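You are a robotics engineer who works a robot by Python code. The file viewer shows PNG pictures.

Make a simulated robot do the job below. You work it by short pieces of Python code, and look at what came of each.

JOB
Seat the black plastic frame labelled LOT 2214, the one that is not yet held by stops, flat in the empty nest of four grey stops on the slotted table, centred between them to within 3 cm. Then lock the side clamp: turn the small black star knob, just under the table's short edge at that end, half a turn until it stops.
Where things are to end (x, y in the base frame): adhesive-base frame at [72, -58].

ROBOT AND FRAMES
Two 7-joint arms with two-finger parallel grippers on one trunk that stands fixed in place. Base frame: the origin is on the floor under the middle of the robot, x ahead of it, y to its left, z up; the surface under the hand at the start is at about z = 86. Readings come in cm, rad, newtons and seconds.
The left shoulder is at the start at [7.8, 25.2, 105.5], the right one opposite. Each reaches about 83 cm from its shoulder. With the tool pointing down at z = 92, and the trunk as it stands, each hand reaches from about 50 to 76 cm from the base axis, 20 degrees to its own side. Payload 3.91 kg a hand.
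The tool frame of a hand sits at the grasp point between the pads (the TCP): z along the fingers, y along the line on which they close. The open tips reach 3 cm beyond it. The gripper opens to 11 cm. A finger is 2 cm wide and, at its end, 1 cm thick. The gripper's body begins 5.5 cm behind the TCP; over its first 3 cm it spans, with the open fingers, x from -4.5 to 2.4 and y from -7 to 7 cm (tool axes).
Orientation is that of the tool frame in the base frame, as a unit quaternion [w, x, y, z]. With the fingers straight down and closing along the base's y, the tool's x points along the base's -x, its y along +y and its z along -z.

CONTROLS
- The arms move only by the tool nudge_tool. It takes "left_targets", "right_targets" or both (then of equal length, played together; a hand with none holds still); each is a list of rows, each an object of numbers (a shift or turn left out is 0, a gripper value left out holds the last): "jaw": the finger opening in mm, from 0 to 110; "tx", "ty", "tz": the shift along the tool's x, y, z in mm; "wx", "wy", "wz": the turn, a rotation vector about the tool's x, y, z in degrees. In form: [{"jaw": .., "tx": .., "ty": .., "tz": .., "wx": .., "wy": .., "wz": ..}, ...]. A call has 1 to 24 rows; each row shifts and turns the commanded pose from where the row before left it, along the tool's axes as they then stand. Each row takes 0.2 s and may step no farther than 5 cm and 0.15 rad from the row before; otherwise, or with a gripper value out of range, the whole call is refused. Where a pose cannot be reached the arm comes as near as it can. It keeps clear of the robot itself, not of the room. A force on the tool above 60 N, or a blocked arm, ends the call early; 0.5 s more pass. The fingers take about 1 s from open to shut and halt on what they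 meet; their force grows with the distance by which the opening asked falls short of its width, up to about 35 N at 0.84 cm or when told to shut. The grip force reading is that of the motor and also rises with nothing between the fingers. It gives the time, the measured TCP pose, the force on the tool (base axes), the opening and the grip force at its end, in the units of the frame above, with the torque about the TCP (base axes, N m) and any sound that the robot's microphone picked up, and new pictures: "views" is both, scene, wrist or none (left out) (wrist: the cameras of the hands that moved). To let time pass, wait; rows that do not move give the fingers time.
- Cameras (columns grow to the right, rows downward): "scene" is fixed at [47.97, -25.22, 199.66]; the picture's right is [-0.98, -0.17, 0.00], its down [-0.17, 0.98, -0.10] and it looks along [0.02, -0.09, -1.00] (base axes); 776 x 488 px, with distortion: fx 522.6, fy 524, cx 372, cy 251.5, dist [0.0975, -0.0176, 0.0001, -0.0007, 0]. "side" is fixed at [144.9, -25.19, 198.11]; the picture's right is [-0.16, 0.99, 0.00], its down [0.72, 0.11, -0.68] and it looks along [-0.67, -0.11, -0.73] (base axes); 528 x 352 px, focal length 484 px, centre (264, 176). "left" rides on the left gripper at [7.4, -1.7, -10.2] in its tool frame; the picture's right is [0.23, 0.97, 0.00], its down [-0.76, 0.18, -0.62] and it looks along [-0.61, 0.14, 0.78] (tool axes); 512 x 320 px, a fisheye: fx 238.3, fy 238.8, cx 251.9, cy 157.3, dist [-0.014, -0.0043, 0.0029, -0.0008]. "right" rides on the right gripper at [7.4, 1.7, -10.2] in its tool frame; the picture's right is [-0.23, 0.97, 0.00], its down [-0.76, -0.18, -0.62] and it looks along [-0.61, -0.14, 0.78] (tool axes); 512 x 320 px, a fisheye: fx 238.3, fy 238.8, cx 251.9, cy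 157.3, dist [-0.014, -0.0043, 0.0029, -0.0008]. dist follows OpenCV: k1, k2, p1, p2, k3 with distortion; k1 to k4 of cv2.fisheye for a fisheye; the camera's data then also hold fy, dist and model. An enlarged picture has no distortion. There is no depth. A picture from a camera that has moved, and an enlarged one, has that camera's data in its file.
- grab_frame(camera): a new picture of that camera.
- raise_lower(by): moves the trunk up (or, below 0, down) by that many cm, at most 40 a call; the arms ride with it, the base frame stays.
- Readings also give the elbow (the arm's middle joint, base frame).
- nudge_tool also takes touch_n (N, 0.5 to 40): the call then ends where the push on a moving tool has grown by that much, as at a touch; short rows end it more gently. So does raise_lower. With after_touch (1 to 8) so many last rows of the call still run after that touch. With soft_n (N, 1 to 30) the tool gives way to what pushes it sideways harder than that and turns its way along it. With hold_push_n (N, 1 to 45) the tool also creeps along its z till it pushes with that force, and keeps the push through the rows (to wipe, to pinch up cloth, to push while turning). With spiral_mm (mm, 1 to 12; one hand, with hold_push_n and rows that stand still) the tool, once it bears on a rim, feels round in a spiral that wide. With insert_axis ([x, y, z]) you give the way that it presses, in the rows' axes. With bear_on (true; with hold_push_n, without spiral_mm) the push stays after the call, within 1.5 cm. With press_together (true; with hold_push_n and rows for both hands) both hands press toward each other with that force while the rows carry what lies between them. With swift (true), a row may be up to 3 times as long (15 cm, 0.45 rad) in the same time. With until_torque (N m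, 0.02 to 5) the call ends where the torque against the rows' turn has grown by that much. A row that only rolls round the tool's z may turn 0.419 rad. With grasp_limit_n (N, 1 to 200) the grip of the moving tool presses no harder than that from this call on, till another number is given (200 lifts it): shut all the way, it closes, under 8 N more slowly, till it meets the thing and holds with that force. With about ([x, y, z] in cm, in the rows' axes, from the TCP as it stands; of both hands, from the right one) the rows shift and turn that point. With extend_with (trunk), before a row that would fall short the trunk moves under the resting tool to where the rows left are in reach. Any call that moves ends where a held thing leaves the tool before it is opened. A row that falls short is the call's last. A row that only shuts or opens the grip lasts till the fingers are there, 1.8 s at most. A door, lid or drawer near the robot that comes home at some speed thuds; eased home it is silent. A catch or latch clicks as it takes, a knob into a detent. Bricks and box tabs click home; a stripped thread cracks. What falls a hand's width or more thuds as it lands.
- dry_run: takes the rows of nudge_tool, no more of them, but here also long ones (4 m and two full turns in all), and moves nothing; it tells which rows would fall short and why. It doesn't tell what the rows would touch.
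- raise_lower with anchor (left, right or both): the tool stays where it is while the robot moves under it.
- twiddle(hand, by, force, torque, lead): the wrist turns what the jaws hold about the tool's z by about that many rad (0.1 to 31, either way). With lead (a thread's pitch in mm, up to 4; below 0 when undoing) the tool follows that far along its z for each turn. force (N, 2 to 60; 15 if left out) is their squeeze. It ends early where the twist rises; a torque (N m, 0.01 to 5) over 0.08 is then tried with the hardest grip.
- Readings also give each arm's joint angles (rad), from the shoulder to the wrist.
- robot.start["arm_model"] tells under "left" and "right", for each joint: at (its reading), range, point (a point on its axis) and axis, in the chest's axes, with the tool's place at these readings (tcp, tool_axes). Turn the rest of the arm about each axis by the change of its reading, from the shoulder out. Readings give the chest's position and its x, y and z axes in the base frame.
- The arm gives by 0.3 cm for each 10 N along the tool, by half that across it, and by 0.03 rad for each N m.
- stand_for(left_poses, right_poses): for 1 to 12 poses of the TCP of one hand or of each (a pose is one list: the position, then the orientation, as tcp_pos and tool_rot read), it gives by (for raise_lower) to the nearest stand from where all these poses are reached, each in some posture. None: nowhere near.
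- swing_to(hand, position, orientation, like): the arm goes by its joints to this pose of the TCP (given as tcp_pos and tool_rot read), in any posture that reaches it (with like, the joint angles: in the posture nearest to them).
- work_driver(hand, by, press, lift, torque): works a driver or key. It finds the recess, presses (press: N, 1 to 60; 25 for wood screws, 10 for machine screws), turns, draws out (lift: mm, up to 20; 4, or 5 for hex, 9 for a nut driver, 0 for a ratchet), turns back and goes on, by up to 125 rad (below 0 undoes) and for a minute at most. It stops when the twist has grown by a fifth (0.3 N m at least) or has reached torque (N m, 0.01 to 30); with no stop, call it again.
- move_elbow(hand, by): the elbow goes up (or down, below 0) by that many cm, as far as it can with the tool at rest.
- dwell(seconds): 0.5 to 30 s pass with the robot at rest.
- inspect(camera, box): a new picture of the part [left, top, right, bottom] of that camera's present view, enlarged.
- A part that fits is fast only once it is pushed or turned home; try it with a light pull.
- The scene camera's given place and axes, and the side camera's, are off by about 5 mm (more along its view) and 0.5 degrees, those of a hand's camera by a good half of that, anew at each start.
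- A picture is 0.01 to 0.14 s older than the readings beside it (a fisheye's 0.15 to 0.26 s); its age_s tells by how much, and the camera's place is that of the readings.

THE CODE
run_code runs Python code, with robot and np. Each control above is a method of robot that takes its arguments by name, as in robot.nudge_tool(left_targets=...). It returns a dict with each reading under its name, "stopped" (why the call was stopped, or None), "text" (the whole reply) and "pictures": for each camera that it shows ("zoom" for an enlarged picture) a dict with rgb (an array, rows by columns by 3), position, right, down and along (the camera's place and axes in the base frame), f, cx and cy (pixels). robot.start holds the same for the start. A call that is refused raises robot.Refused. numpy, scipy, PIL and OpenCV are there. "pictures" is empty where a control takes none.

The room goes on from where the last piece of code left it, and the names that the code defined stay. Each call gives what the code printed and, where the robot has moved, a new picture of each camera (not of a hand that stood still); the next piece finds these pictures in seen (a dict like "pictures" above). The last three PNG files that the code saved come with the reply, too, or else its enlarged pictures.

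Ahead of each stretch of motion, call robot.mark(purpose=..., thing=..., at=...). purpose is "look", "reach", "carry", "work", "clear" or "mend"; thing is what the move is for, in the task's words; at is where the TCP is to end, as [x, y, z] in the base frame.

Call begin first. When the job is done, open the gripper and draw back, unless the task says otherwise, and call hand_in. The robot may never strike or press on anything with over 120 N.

Request:
begin()

```text
The code runs in /workdir/runs/start0.
clock: 0.0
left_tcp_pos: [42.53, -7.61, 110.51]
left_tool_rot: [0.0, -0.001, 1.0, 0.0]
left_contact_force: [-0.2, -0.4, 0.0]
left_torque: [-0.01, 0.03, -0.03]
left_finger_gap: 10.99
left_grasp_force: 0.0
left_joint angles: [2.513, -0.047, -1.265, 1.363, -1.244, 1.911, -1.618]
left_elbow: [38.28, 20.88, 118.42]
right_tcp_pos: [33.73, -45.36, 114.01]
right_tool_rot: [0.0, -0.001, 1.0, 0.0]
right_contact_force: [-0.1, 0.1, 0.4]
right_torque: [0.0, 0.03, -0.01]
right_finger_gap: 10.97
right_grasp_force: 0.1
right_joint angles: [0.883, 2.227, 0.065, 1.871, 2.304, -1.738, 0.279]
right_elbow: [4.27, -51.6, 125.9]
trunk travel left (down, up): [-31.7, 19.7]
chest position: [6.17, 0.01, 106.52]
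chest axes: [[0.8417, 0.0, -0.5399], [0.0, 1.0, 0.0], [0.5399, 0.0, 0.8417]]
at 0 s; pictures: scene, right, left, side
```

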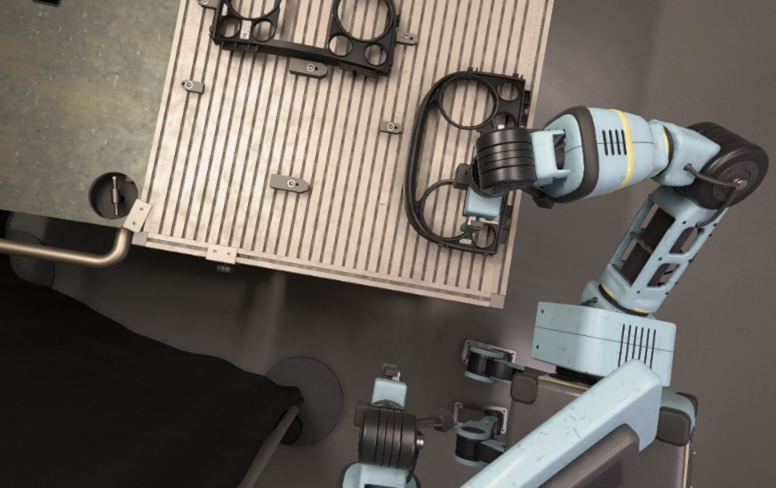

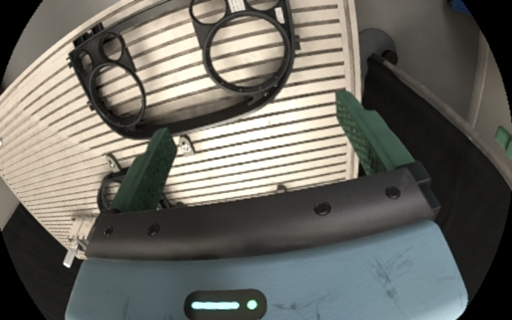

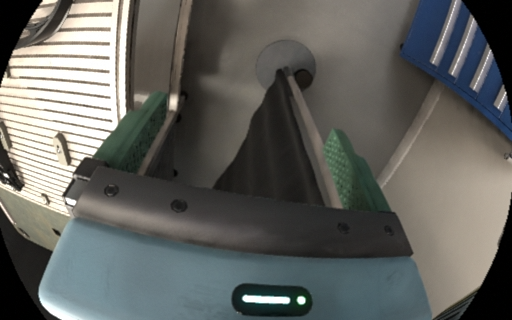

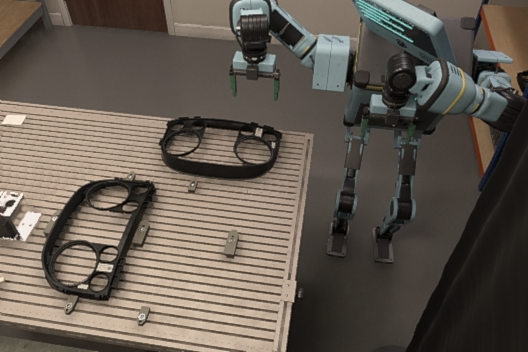

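```python
from PIL import Image
print(robot.start.keys())
for k,p in robot.start['pictures'].items():
    print(k,{a:b for a,b in p.items() if a!='rgb'},p['rgb'].shape)
print(robot.start['arm_model'])
r1=robot.inspect(camera='scene',box=[120,0,560,320])
r2=robot.inspect(camera='side',box=[20,90,340,350])
r3=robot.inspect(camera='side',box=[150,100,300,200])
for r in (r1,r2,r3):
    p=r['pictures']['zoom']; print({a:b for a,b in p.items() if a!='rgb'},p['rgb'].shape)
```

```text
dict_keys(['stopped', 'text', 'clock', 'left_tcp_pos', 'left_tool_rot', 'left_contact_force', 'left_torque', 'left_finger_gap', 'left_grasp_force', 'left_joint angles', 'left_elbow', 'right_tcp_pos', 'right_tool_rot', 'right_contact_force', 'right_torque', 'right_finger_gap', 'right_grasp_force', 'right_joint angles', 'right_elbow', 'trunk travel left (down, up)', 'chest position', 'chest axes', 'pictures', 'arm_model'])
scene {'position': array([ 47.97, -25.22, 199.66]), 'right': array([-0.9849, -0.1732,  0.    ]), 'down': array([-0.1724,  0.9804, -0.0954]), 'along': array([ 0.0165, -0.094 , -0.9954]), 'f': 522.6, 'cx': 372.0, 'cy': 251.5, 'fy': 524.0, 'dist': array([ 0.0975, -0.0176,  0.0001, -0.0007,  0.    ]), 'model': 'radial', 'age_s': 0.098} (488, 776, 3)
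right {'position': array([ 26.44, -43.58, 124.16]), 'right': array([2.277e-01, 9.738e-01, 4.000e-04]), 'down': array([ 0.7619, -0.1784,  0.6227]), 'along': array([ 0.6064, -0.1416, -0.7825]), 'f': 238.3, 'cx': 251.9, 'cy': 157.3, 'fy': 238.8, 'dist': array([-0.014 , -0.0043,  0.0029, -0.0008]), 'model': 'fisheye', 'age_s': 0.163} (320, 512, 3)
left {'position': array([ 34.96,  -9.54, 120.67]), 'right': array([-0.2284,  0.9736,  0.0013]), 'down': array([0.7616, 0.1779, 0.6231]), 'along': array([ 0.6064,  0.1433, -0.7822]), 'f': 238.3, 'cx': 251.9, 'cy': 157.3, 'fy': 238.8, 'dist': array([-0.014 , -0.0043,  0.0029, -0.0008]), 'model': 'fisheye', 'age_s': 0.185} (320, 512, 3)
side {'position': array([144.9 , -25.19, 198.11]), 'right': array([-0.1556,  0.9878,  0.    ]), 'down': array([ 0.7213,  0.1137, -0.6832]), 'along': array([-0.6749, -0.1063, -0.7302]), 'f': 483.6, 'cx': 264.0, 'cy': 176.0, 'age_s': 0.092} (352, 528, 3)
{'left': {'at': [2.5138, -0.0466, -1.26501, 1.3624, -1.24529, 1.91114, -1.61722], 'range': [[-1.15192, 2.96706], [-0.40143, 2.56563], [-2.56563, 2.56563], [0.03491, 2.51327], [-2.86234, 2.86234], [-2.00713, 2.00713], [-3.00197, 3.00197]], 'point': [[2.0, 18.2, 0.0], [2.0, 25.2, 0.0], [7.86, 24.74, 8.07], [20.72, 20.79, 27.33], [21.21, 11.99, 32.61], [18.23, -7.68, 38.99], [21.2, -7.68, 34.36]], 'axis': [[0.0, -1.0, 0.0], [-0.8093, 0.0, 0.5874], [-0.5868, 0.0465, -0.8084], [0.7635, -0.3007, -0.5715], [0.1424, 0.9416, -0.3052], [0.841, 0.0475, 0.539], [-0.5396, -0.0001, 0.8419]], 'slides': [False, False, False, False, False, False, False], 'tcp': [28.49, -7.67, 22.99], 'tool_axes': [[-0.8419, -0.0011, -0.5396], [-0.0009, 1.0, -0.0005], [0.5396, 0.0001, -0.8419]]}, 'right': {'at': [0.88296, 2.22756, 0.06458, 1.87169, 2.30453, -1.7387, 0.27978], 'range': [[-1.15192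, 2.96706], [-0.40143, 2.56563], [-2.56563, 2.56563], [0.03491, 2.51327], [-2.86234, 2.86234], [-2.00713, 2.00713], [-3.00197, 3.00197]], 'point': [[2.0, -18.2, 0.0], [2.0, -25.2, 0.0], [-2.71, -33.11, 3.87], [-11.92, -51.44, 15.31], [-5.79, -51.0, 23.55], [8.98, -45.31, 37.18], [11.95, -45.31, 32.55]], 'axis': [[0.0, -1.0, 0.0], [-0.6348, 0.0, -0.7727], [-0.4718, -0.792, 0.3876], [-0.6516, 0.6093, 0.4519], [0.7072, 0.2723, 0.6525], [0.2324, -0.9611, 0.1492], [0.5402, 0.0, -0.8416]], 'slides': [False, False, False, False, False, False, False], 'tcp': [19.25, -45.31, 21.19], 'tool_axes': [[-0.8416, -0.0001, -0.5402], [-0.0001, 1.0, -0.0001], [0.5402, 0.0, -0.8416]]}}
{'position': array([ 47.97, -25.22, 199.66]), 'right': array([-0.9849, -0.1732,  0.    ]), 'down': array([-0.1724,  0.9804, -0.0954]), 'along': array([ 0.0165, -0.094 , -0.9954]), 'f': 811.5, 'cx': 435.0, 'cy': 381.4, 'age_s': 0.098} (487, 776, 3)
{'position': array([144.9 , -25.19, 198.11]), 'right': array([-0.1556,  0.9878,  0.    ]), 'down': array([ 0.7213,  0.1137, -0.6832]), 'along': array([-0.6749, -0.1063, -0.7302]), 'f': 654.7, 'cx': 357.4, 'cy': 116.4, 'age_s': 0.092} (352, 528, 3)
{'position': array([144.9 , -25.19, 198.11]), 'right': array([-0.1556,  0.9878,  0.    ]), 'down': array([ 0.7213,  0.1137, -0.6832]), 'along': array([-0.6749, -0.1063, -0.7302]), 'f': 1702.1, 'cx': 401.3, 'cy': 267.5, 'age_s': 0.092} (352, 528, 3)
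at 0 s; pictures: 002_zoom.png, 003_zoom.png, 004_zoom.png
```

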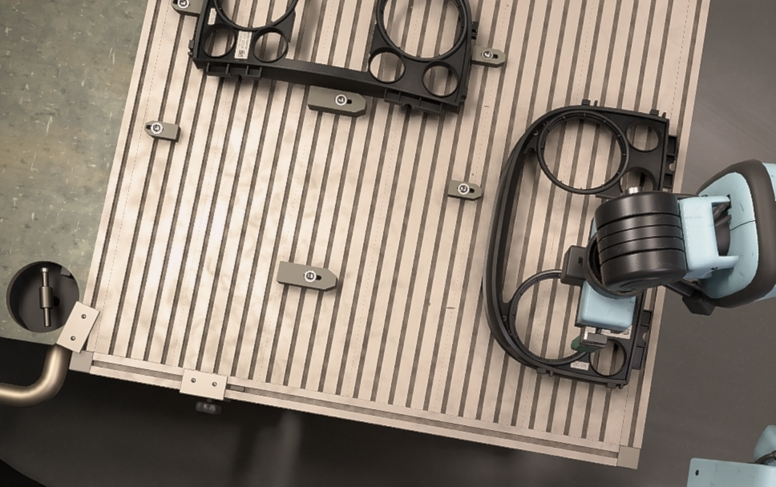

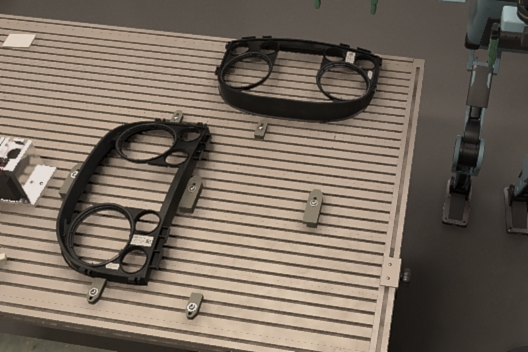

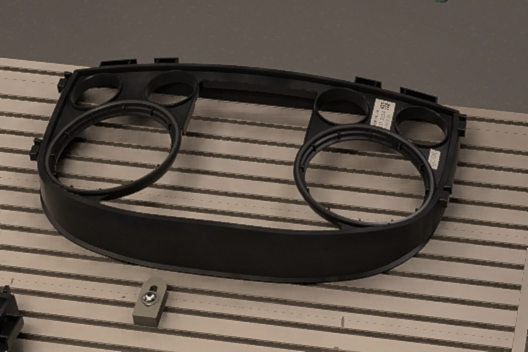

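```python
import cv2
Z={}
def zoom(name,cam,box,scale=1):
    r=robot.inspect(camera=cam,box=box); p=r['pictures']['zoom']; Z[name]=p
    im=Image.fromarray(p['rgb'])
    if scale!=1: im=im.resize((int(im.width*scale),int(im.height*scale)),Image.LANCZOS)
    im.save(name+'.png'); return p
Z['sc0']=r1['pictures']['zoom'];Z['sd0']=r2['pictures']['zoom'];Z['sd1']=r3['pictures']['zoom']
zoom('lab','side',[245,122,285,152],2)
zoom('knob_sc','scene',[190,235,260,285])
zoom('knob_sd','side',[270,270,330,312],2)
```

```text
at 0 s; pictures: lab.png, knob_sc.png, knob_sd.png
```

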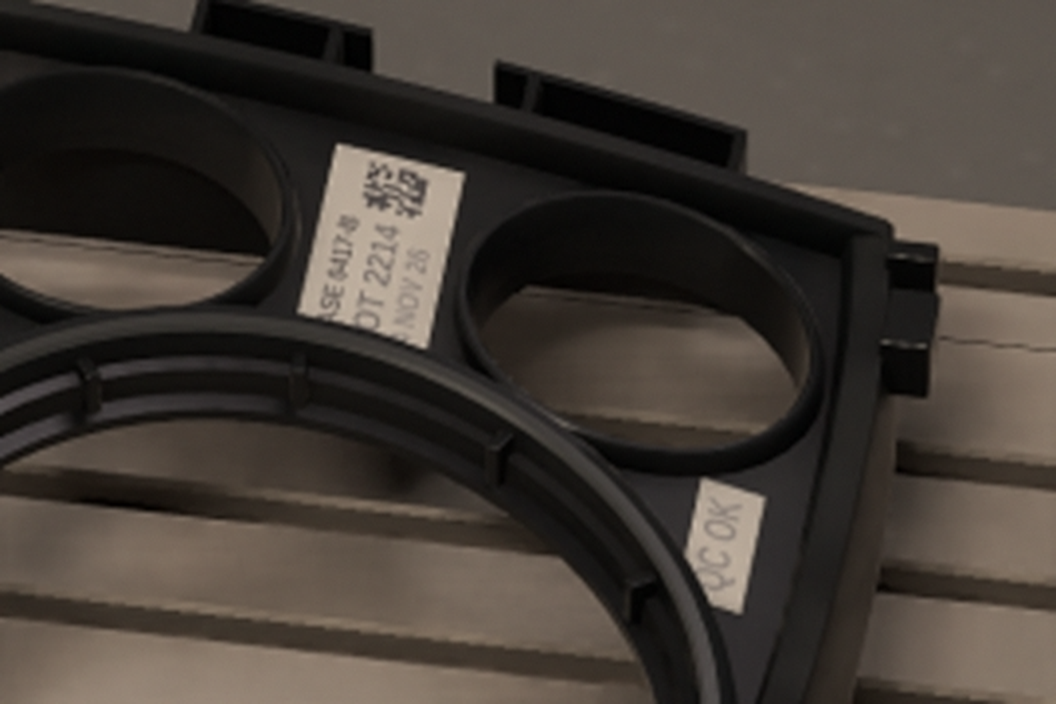

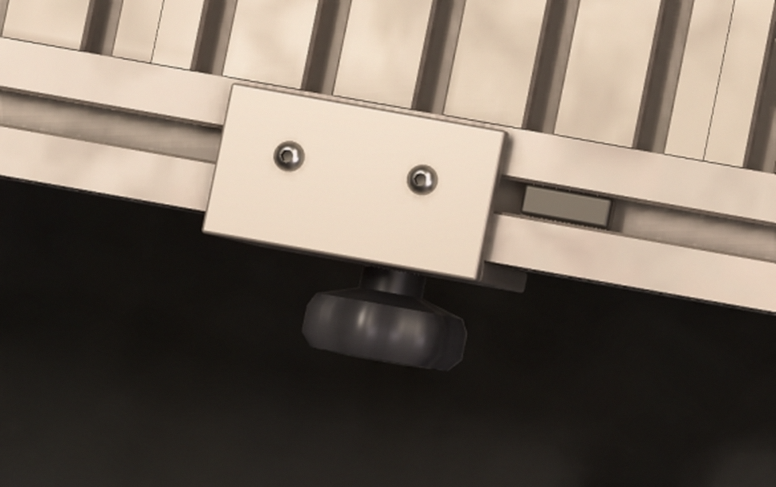

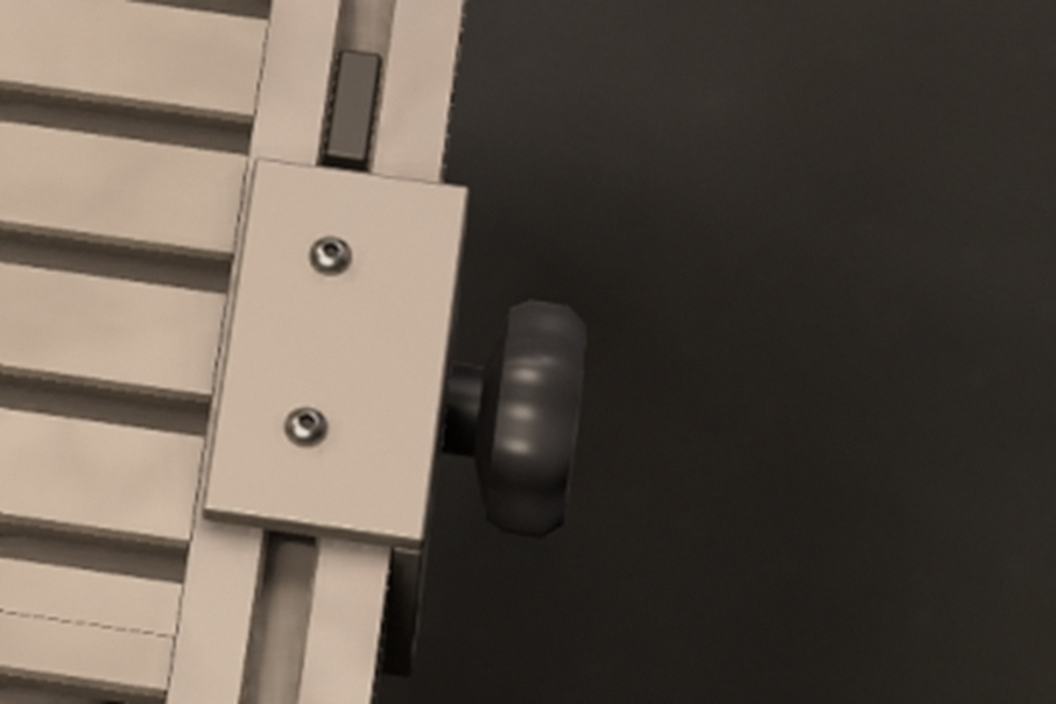

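```python
np.set_printoptions(precision=2,suppress=True,linewidth=150)
def ray(p,u,v):
    fx=p['f'];fy=p.get('fy',fx)
    K=np.array([[fx,0,p['cx']],[0,fy,p['cy']],[0,0,1.]])
    pt=np.array([[[u,v]]],float)
    if p.get('model')=='fisheye': x,y=cv2.fisheye.undistortPoints(pt,K,np.array(p['dist'],float))[0,0]
    elif p.get('model')=='radial': x,y=cv2.undistortPoints(pt,K,np.array(p['dist'],float))[0,0]
    else: x,y=(u-p['cx'])/fx,(v-p['cy'])/fy
    d=x*np.array(p['right'])+y*np.array(p['down'])+np.array(p['along'])
    return np.array(p['position'],float),d/np.linalg.norm(d)
def onz(p,u,v,z):
    o,d=ray(p,u,v); return o+d*(z-o[2])/d[2]
def tri(*obs):
    A=np.zeros((3,3));b=np.zeros(3);R=[]
    for p,u,v in obs:
        o,d=ray(p,u,v);M=np.eye(3)-np.outer(d,d);A+=M;b+=M@o;R.append((o,M))
    X=np.linalg.solve(A,b); return X,[round(float(np.linalg.norm(M@(X-o))),2) for o,M in R]
def proj(p,X):
    X=np.atleast_2d(np.array(X,float))-p['position']
    C=np.stack([X@p['right'],X@p['down'],X@p['along']],1)
    fx=p['f'];fy=p.get('fy',fx)
    K=np.array([[fx,0,p['cx']],[0,fy,p['cy']],[0,0,1.]])
    if p.get('model')=='fisheye':
        r=np.hypot(C[:,0],C[:,1]);th=np.arctan2(r,C[:,2]);k=p['dist']
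        td=th*(1+k[0]*th**2+k[1]*th**4+k[2]*th**6+k[3]*th**8)
        s=td/np.maximum(r,1e-9)
        return np.stack([fx*C[:,0]*s+p['cx'],fy*C[:,1]*s+p['cy']],1)
    if p.get('model')=='radial':
        return cv2.projectPoints(C.reshape(-1,1,3),np.zeros(3),np.zeros(3),K,np.array(p['dist'],float))[0].reshape(-1,2)
    return np.stack([fx*C[:,0]/C[:,2]+p['cx'],fy*C[:,1]/C[:,2]+p['cy']],1)
a=Z['knob_sc'];b=Z['knob_sd']
print('screw1',tri((a,289,156),(b,306/2,426/2)))
print('screw2',tri((a,422,179),(b,330/2,255/2)))
print('plate corners',tri((a,203,231),(b,421/2,540/2)),tri((a,477,279),(b,467/2,186/2)),tri((a,233,84),(b,206/2,509/2)),tri((a,505,131),(b,257/2,158/2)))
print('knob',tri((a,384,330),(b,535/2,418/2)))
a=Z['sc0'];b=Z['sd0']
print('stopA',tri((a,157,129),(b,192,307)))
print('stopB',tri((a,464,189),(b,261,128)))
print('stopC',tri((a,311,276),(b,314,201)))
print('stopD',tri((a,342,100),(b,192,189)))
print('corner',tri((a,638,469),(b,425,59)))
zoom('s1','scene',[170,0,420,110],1.5)
zoom('s2','scene',[395,55,545,265],1.5)
zoom('s3','side',[30,165,175,325],2)
```

```text
screw1 (array([ 82.89, -29.6 ,  87.57]), [0.5, 0.5])
screw2 (array([ 79.92, -29.6 ,  87.56]), [0.51, 0.51])
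plate corners (array([ 84.46, -27.66,  87.45]), [0.5, 0.5]) (array([ 78.33, -27.65,  87.46]), [0.51, 0.51]) (array([ 84.45, -30.93,  87.47]), [0.52, 0.52]) (array([ 78.35, -30.94,  87.49]), [0.52, 0.52])
knob (array([ 80.8 , -26.22,  85.05]), [0.53, 0.53])
stopA (array([ 94.72, -63.71,  88.73]), [0.49, 0.49])
stopB (array([ 50.5 , -62.59,  88.67]), [0.55, 0.55])
stopC (array([ 69.14, -46.51,  89.69]), [0.5, 0.5])
stopD (array([ 69.65, -72.18,  89.17]), [0.54, 0.54])
corner (array([ 20.23, -28.14,  87.33]), [0.59, 0.59])
at 0 s; pictures: s1.png, s2.png, s3.png
```

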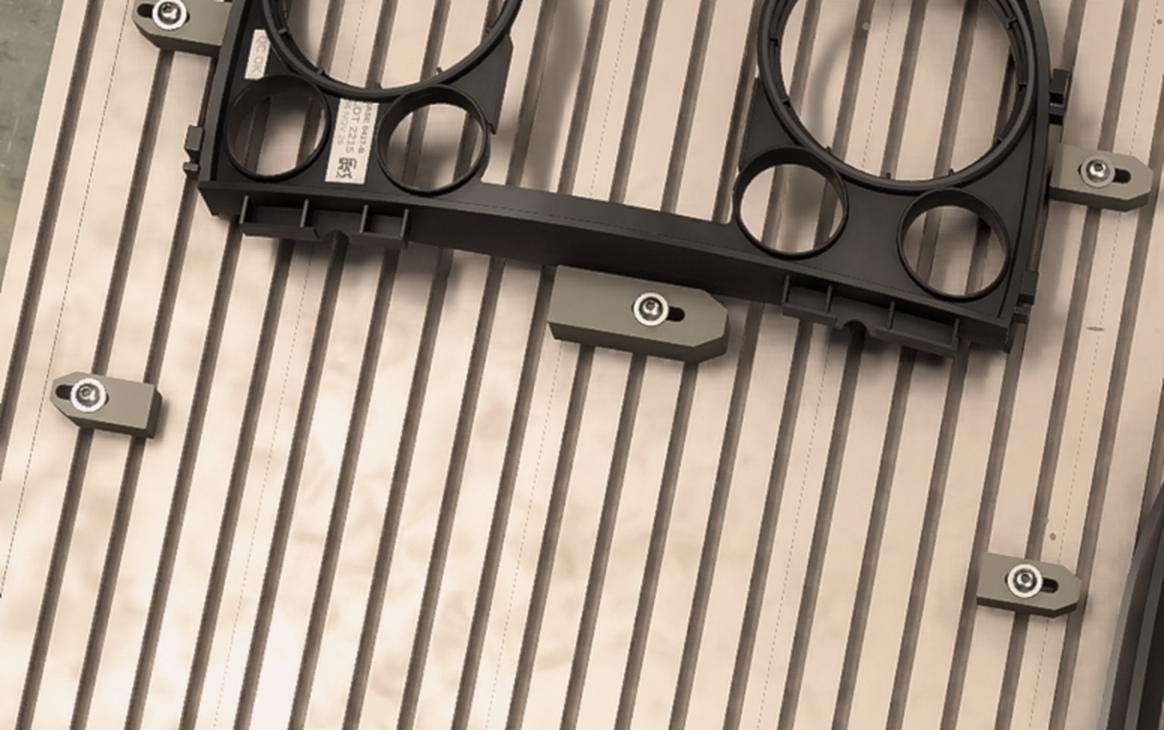

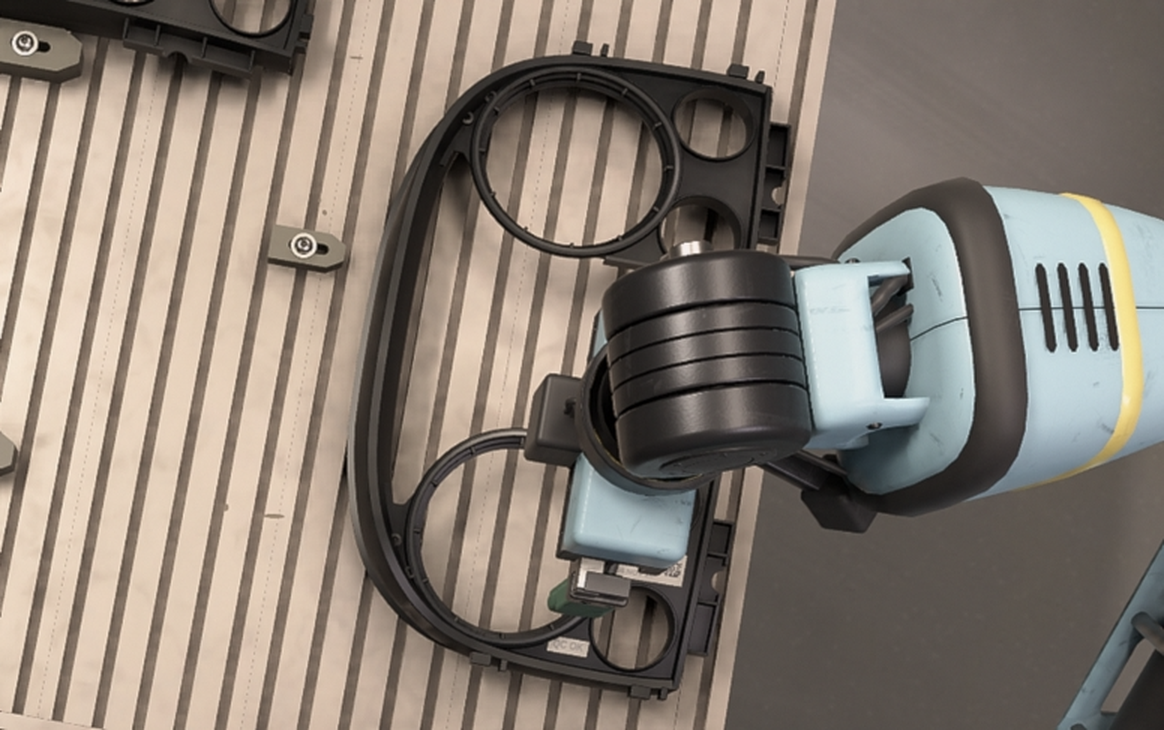

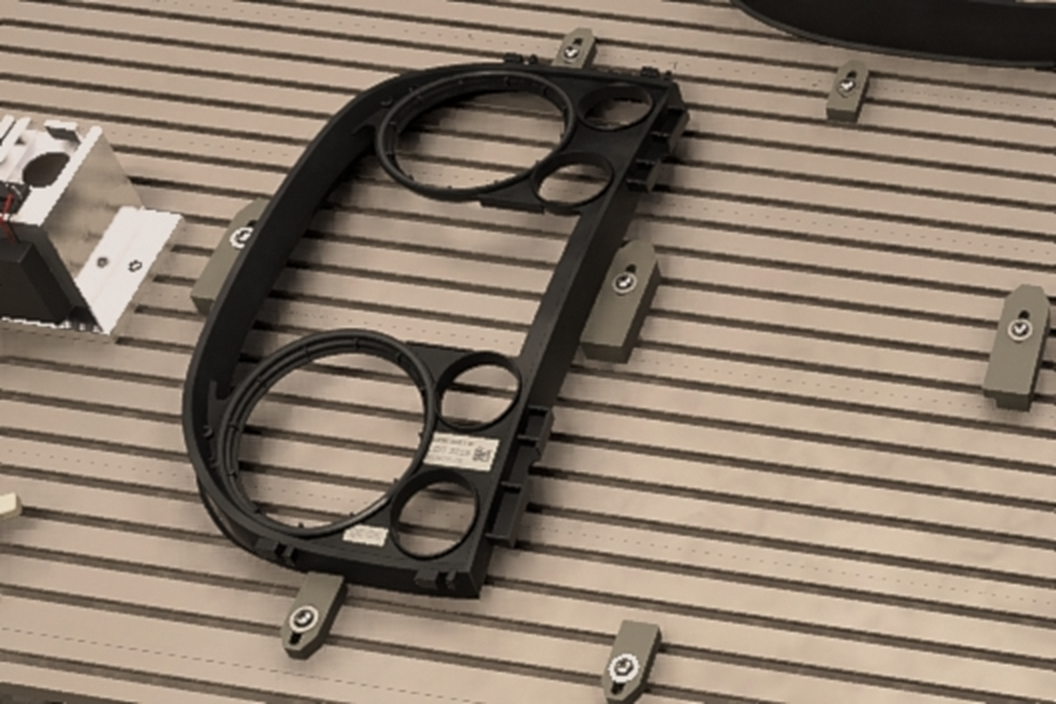

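```python
zoom('r1','right',[50,0,320,160],2)
zoom('r2','right',[180,0,380,120],2)
zoom('l1','left',[0,0,200,240],2)
for n in ('r1','r2','l1'): print({a:b for a,b in Z[n].items() if a!='rgb'})
```

```text
{'position': array([ 26.44, -43.58, 124.16]), 'right': array([0.23, 0.97, 0.  ]), 'down': array([ 0.76, -0.18,  0.62]), 'along': array([ 0.61, -0.14, -0.78]), 'f': 271.9, 'cx': 416.2, 'cy': 415.6, 'age_s': 0.163}
{'position': array([ 26.44, -43.58, 124.16]), 'right': array([0.23, 0.97, 0.  ]), 'down': array([ 0.76, -0.18,  0.62]), 'along': array([ 0.61, -0.14, -0.78]), 'f': 462.1, 'cx': 172.2, 'cy': 500.6, 'age_s': 0.163}
{'position': array([ 34.96,  -9.54, 120.67]), 'right': array([-0.23,  0.97,  0.  ]), 'down': array([0.76, 0.18, 0.62]), 'along': array([ 0.61,  0.14, -0.78]), 'f': 119.4, 'cx': 255.8, 'cy': 255.8, 'age_s': 0.185}
at 0 s; pictures: r1.png, r2.png, l1.png
```

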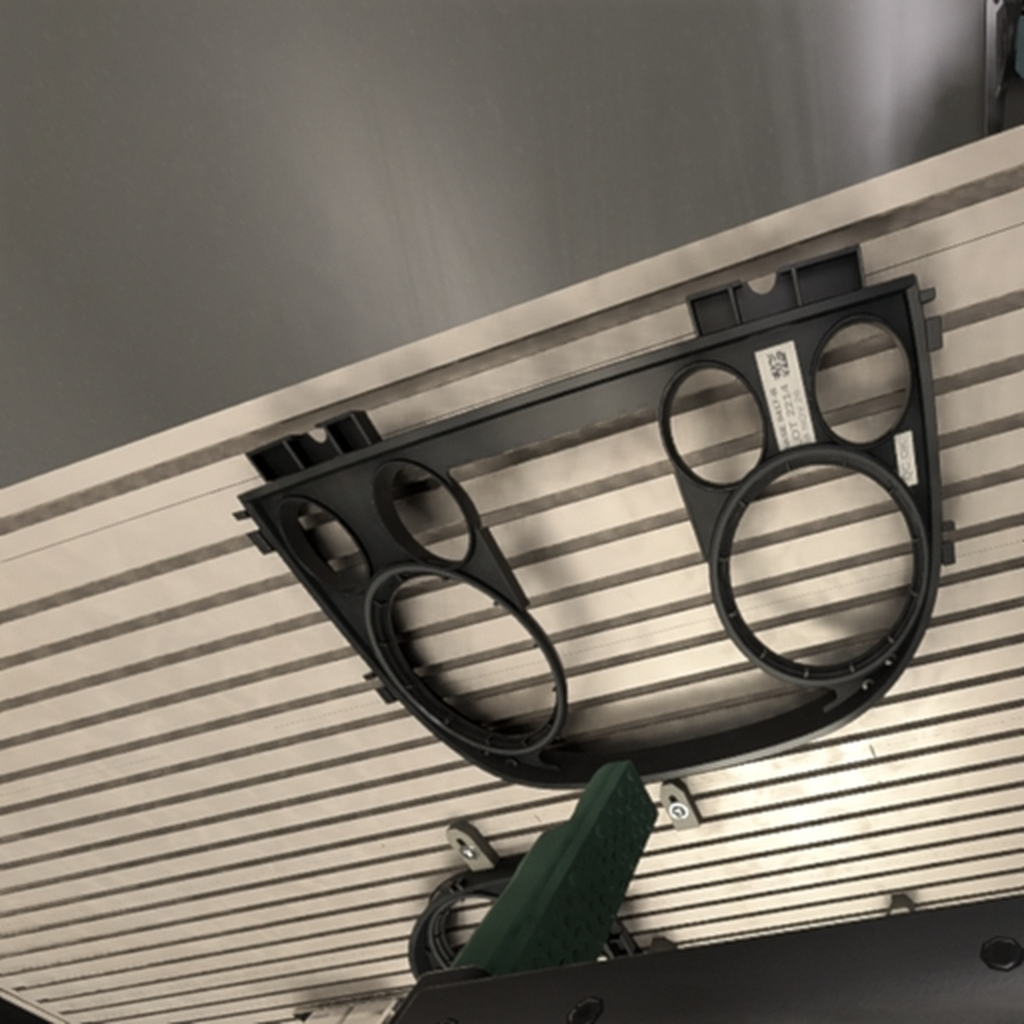

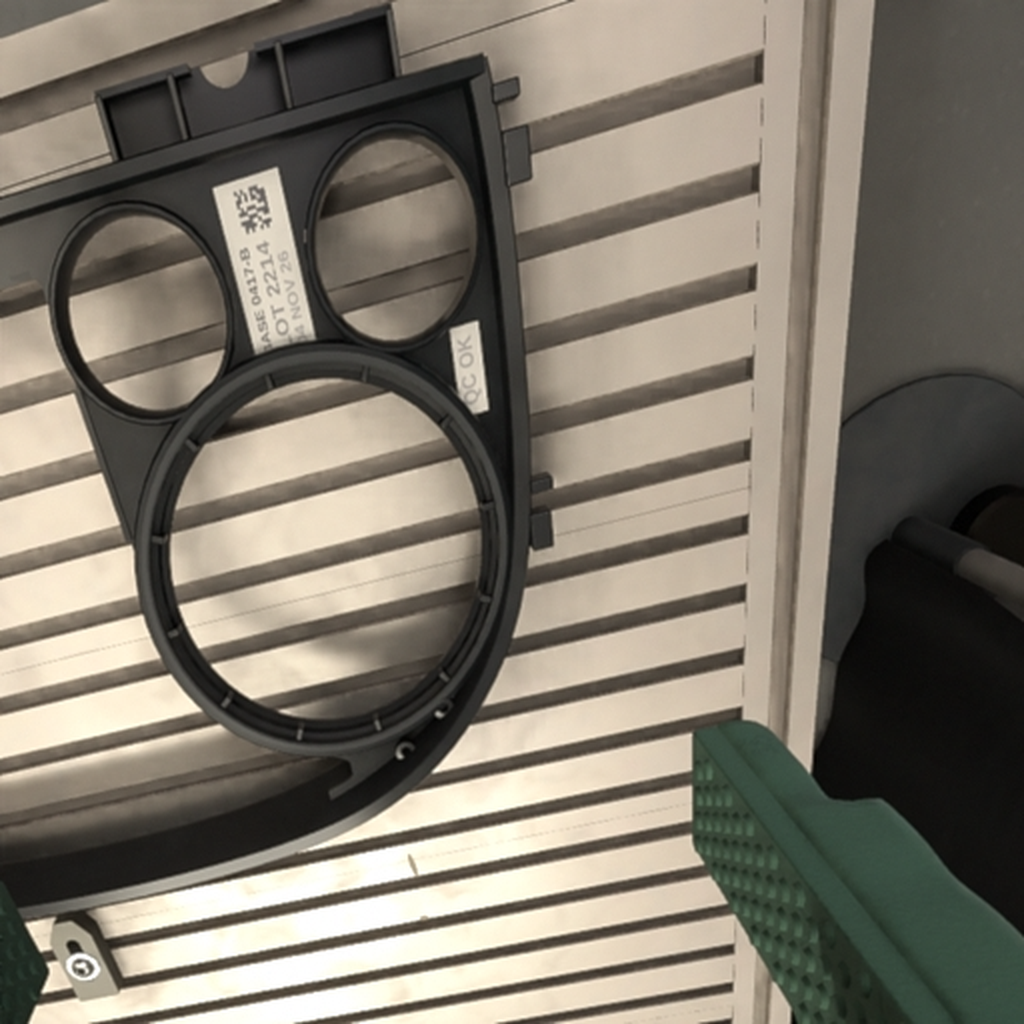

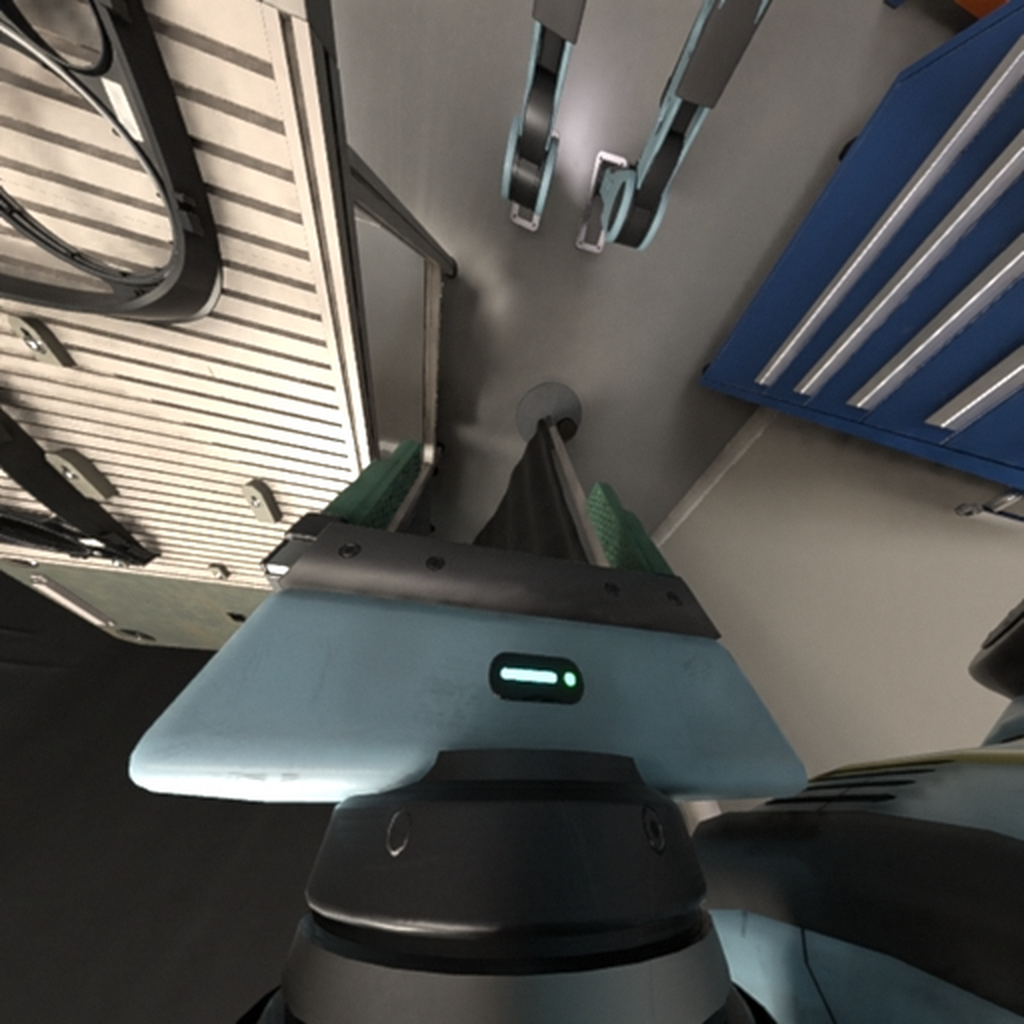

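```python
from PIL import ImageDraw
CUR={k:v for k,v in robot.start['pictures'].items()}
def patch(cam,X,half=2.5,size=360):
    p=CUR[cam]; H,W=p['rgb'].shape[:2]
    u,v=proj(p,X)[0]
    if not(0<=u<W and 0<=v<H): return None
    dist=np.linalg.norm(np.array(X)-p['position']); hp=max(half*p['f']/dist*1.3,12)
    box=[max(0,u-hp),max(0,v-hp),min(W,u+hp),min(H,v+hp)]
    z=robot.inspect(camera=cam,box=[int(round(t)) for t in box])['pictures']['zoom']
    # virtual pinhole looking at X
    al=(np.array(X)-z['position'])/dist; rt=z['right']-al*(z['right']@al); rt/=np.linalg.norm(rt); dn=np.cross(al,rt)
    q=dict(position=z['position'],right=rt,down=dn,along=al,f=size/2/half*dist,cx=size/2,cy=size/2,cam=cam)
    uu,vv=np.meshgrid(np.arange(size)+.5,np.arange(size)+.5)
    D=((uu-q['cx'])/q['f'])[...,None]*rt+((vv-q['cy'])/q['f'])[...,None]*dn+al
    m=proj(z,D.reshape(-1,3)+z['position']).reshape(size,size,2).astype(np.float32)-0.5
    q['rgb']=cv2.remap(z['rgb'],m[...,0],m[...,1],cv2.INTER_CUBIC)
    return q
def montage(rows,fn,size=360,gamma=1.0,grid=True):
    nc=max(len(r) for r in rows)
    im=Image.new('RGB',(nc*size,len(rows)*size));d=ImageDraw.Draw(im)
    for i,r in enumerate(rows):
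        for j,q in enumerate(r):
            if q is None: continue
            im.paste(Image.fromarray((255*(q['rgb']/255.)**gamma).astype(np.uint8)),(j*size,i*size))
            if grid:
                c=(j*size+size/2,i*size+size/2)
                d.line([c[0]-4,c[1],c[0]+4,c[1]],fill='red');d.line([c[0],c[1]-4,c[0],c[1]+4],fill='red')
    im.save(fn)
print(tri((Z['r2'],480/2,321/2),(Z['lab'],767/2,496/2),(Z['s2'],588/1.5,643/1.5)))
print(tri((Z['r2'],82/2,965/2),(Z['sc0'],464,189),(Z['sd0'],261,128)))
print(tri((Z['r2'],412/2,864/2),(Z['s2'],273/1.5,516/1.5),(Z['sd1'],343,322)))
print(tri((Z['r1'],468/2,851/2),(Z['s1'],1097/1.5,171/1.5),(Z['s3'],571/2,51/2)))
```

```text
(array([ 29.13, -40.4 ,  89.48]), [0.72, 0.72, 1.32])
(array([ 50.05, -62.71,  87.63]), [0.54, 0.9, 0.44])
(array([ 49.02, -45.85,  86.28]), [0.56, 0.92, 0.42])
(array([ 50.07, -82.88,  87.67]), [0.64, 0.92, 0.48])
at 0 s; pictures: none, as the robot has not moved
```

```python
cams=['scene','side','right','left']
FE={'B':[50.05,-62.7,87.6],'E':[50.07,-82.9,87.7],'C':[68.8,-46.6,88.6],'D':[69.3,-72.3,88.1],'A':[94.4,-63.8,87.7],'QC':[30.3,-40.9,89.5],'scr':[49,-45.85,86.2],'cor':[21.5,-29.7,86.3],'lot':[25.5,-45.6,89.5]}
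PT={k:[patch(c,X) for c in cams] for k,X in FE.items()}
ks=list(FE)
for i in range(3): montage([PT[k] for k in ks[3*i:3*i+3]],f'm{i}.png')
```

```text
at 0 s; pictures: m0.png, m1.png, m2.png
```

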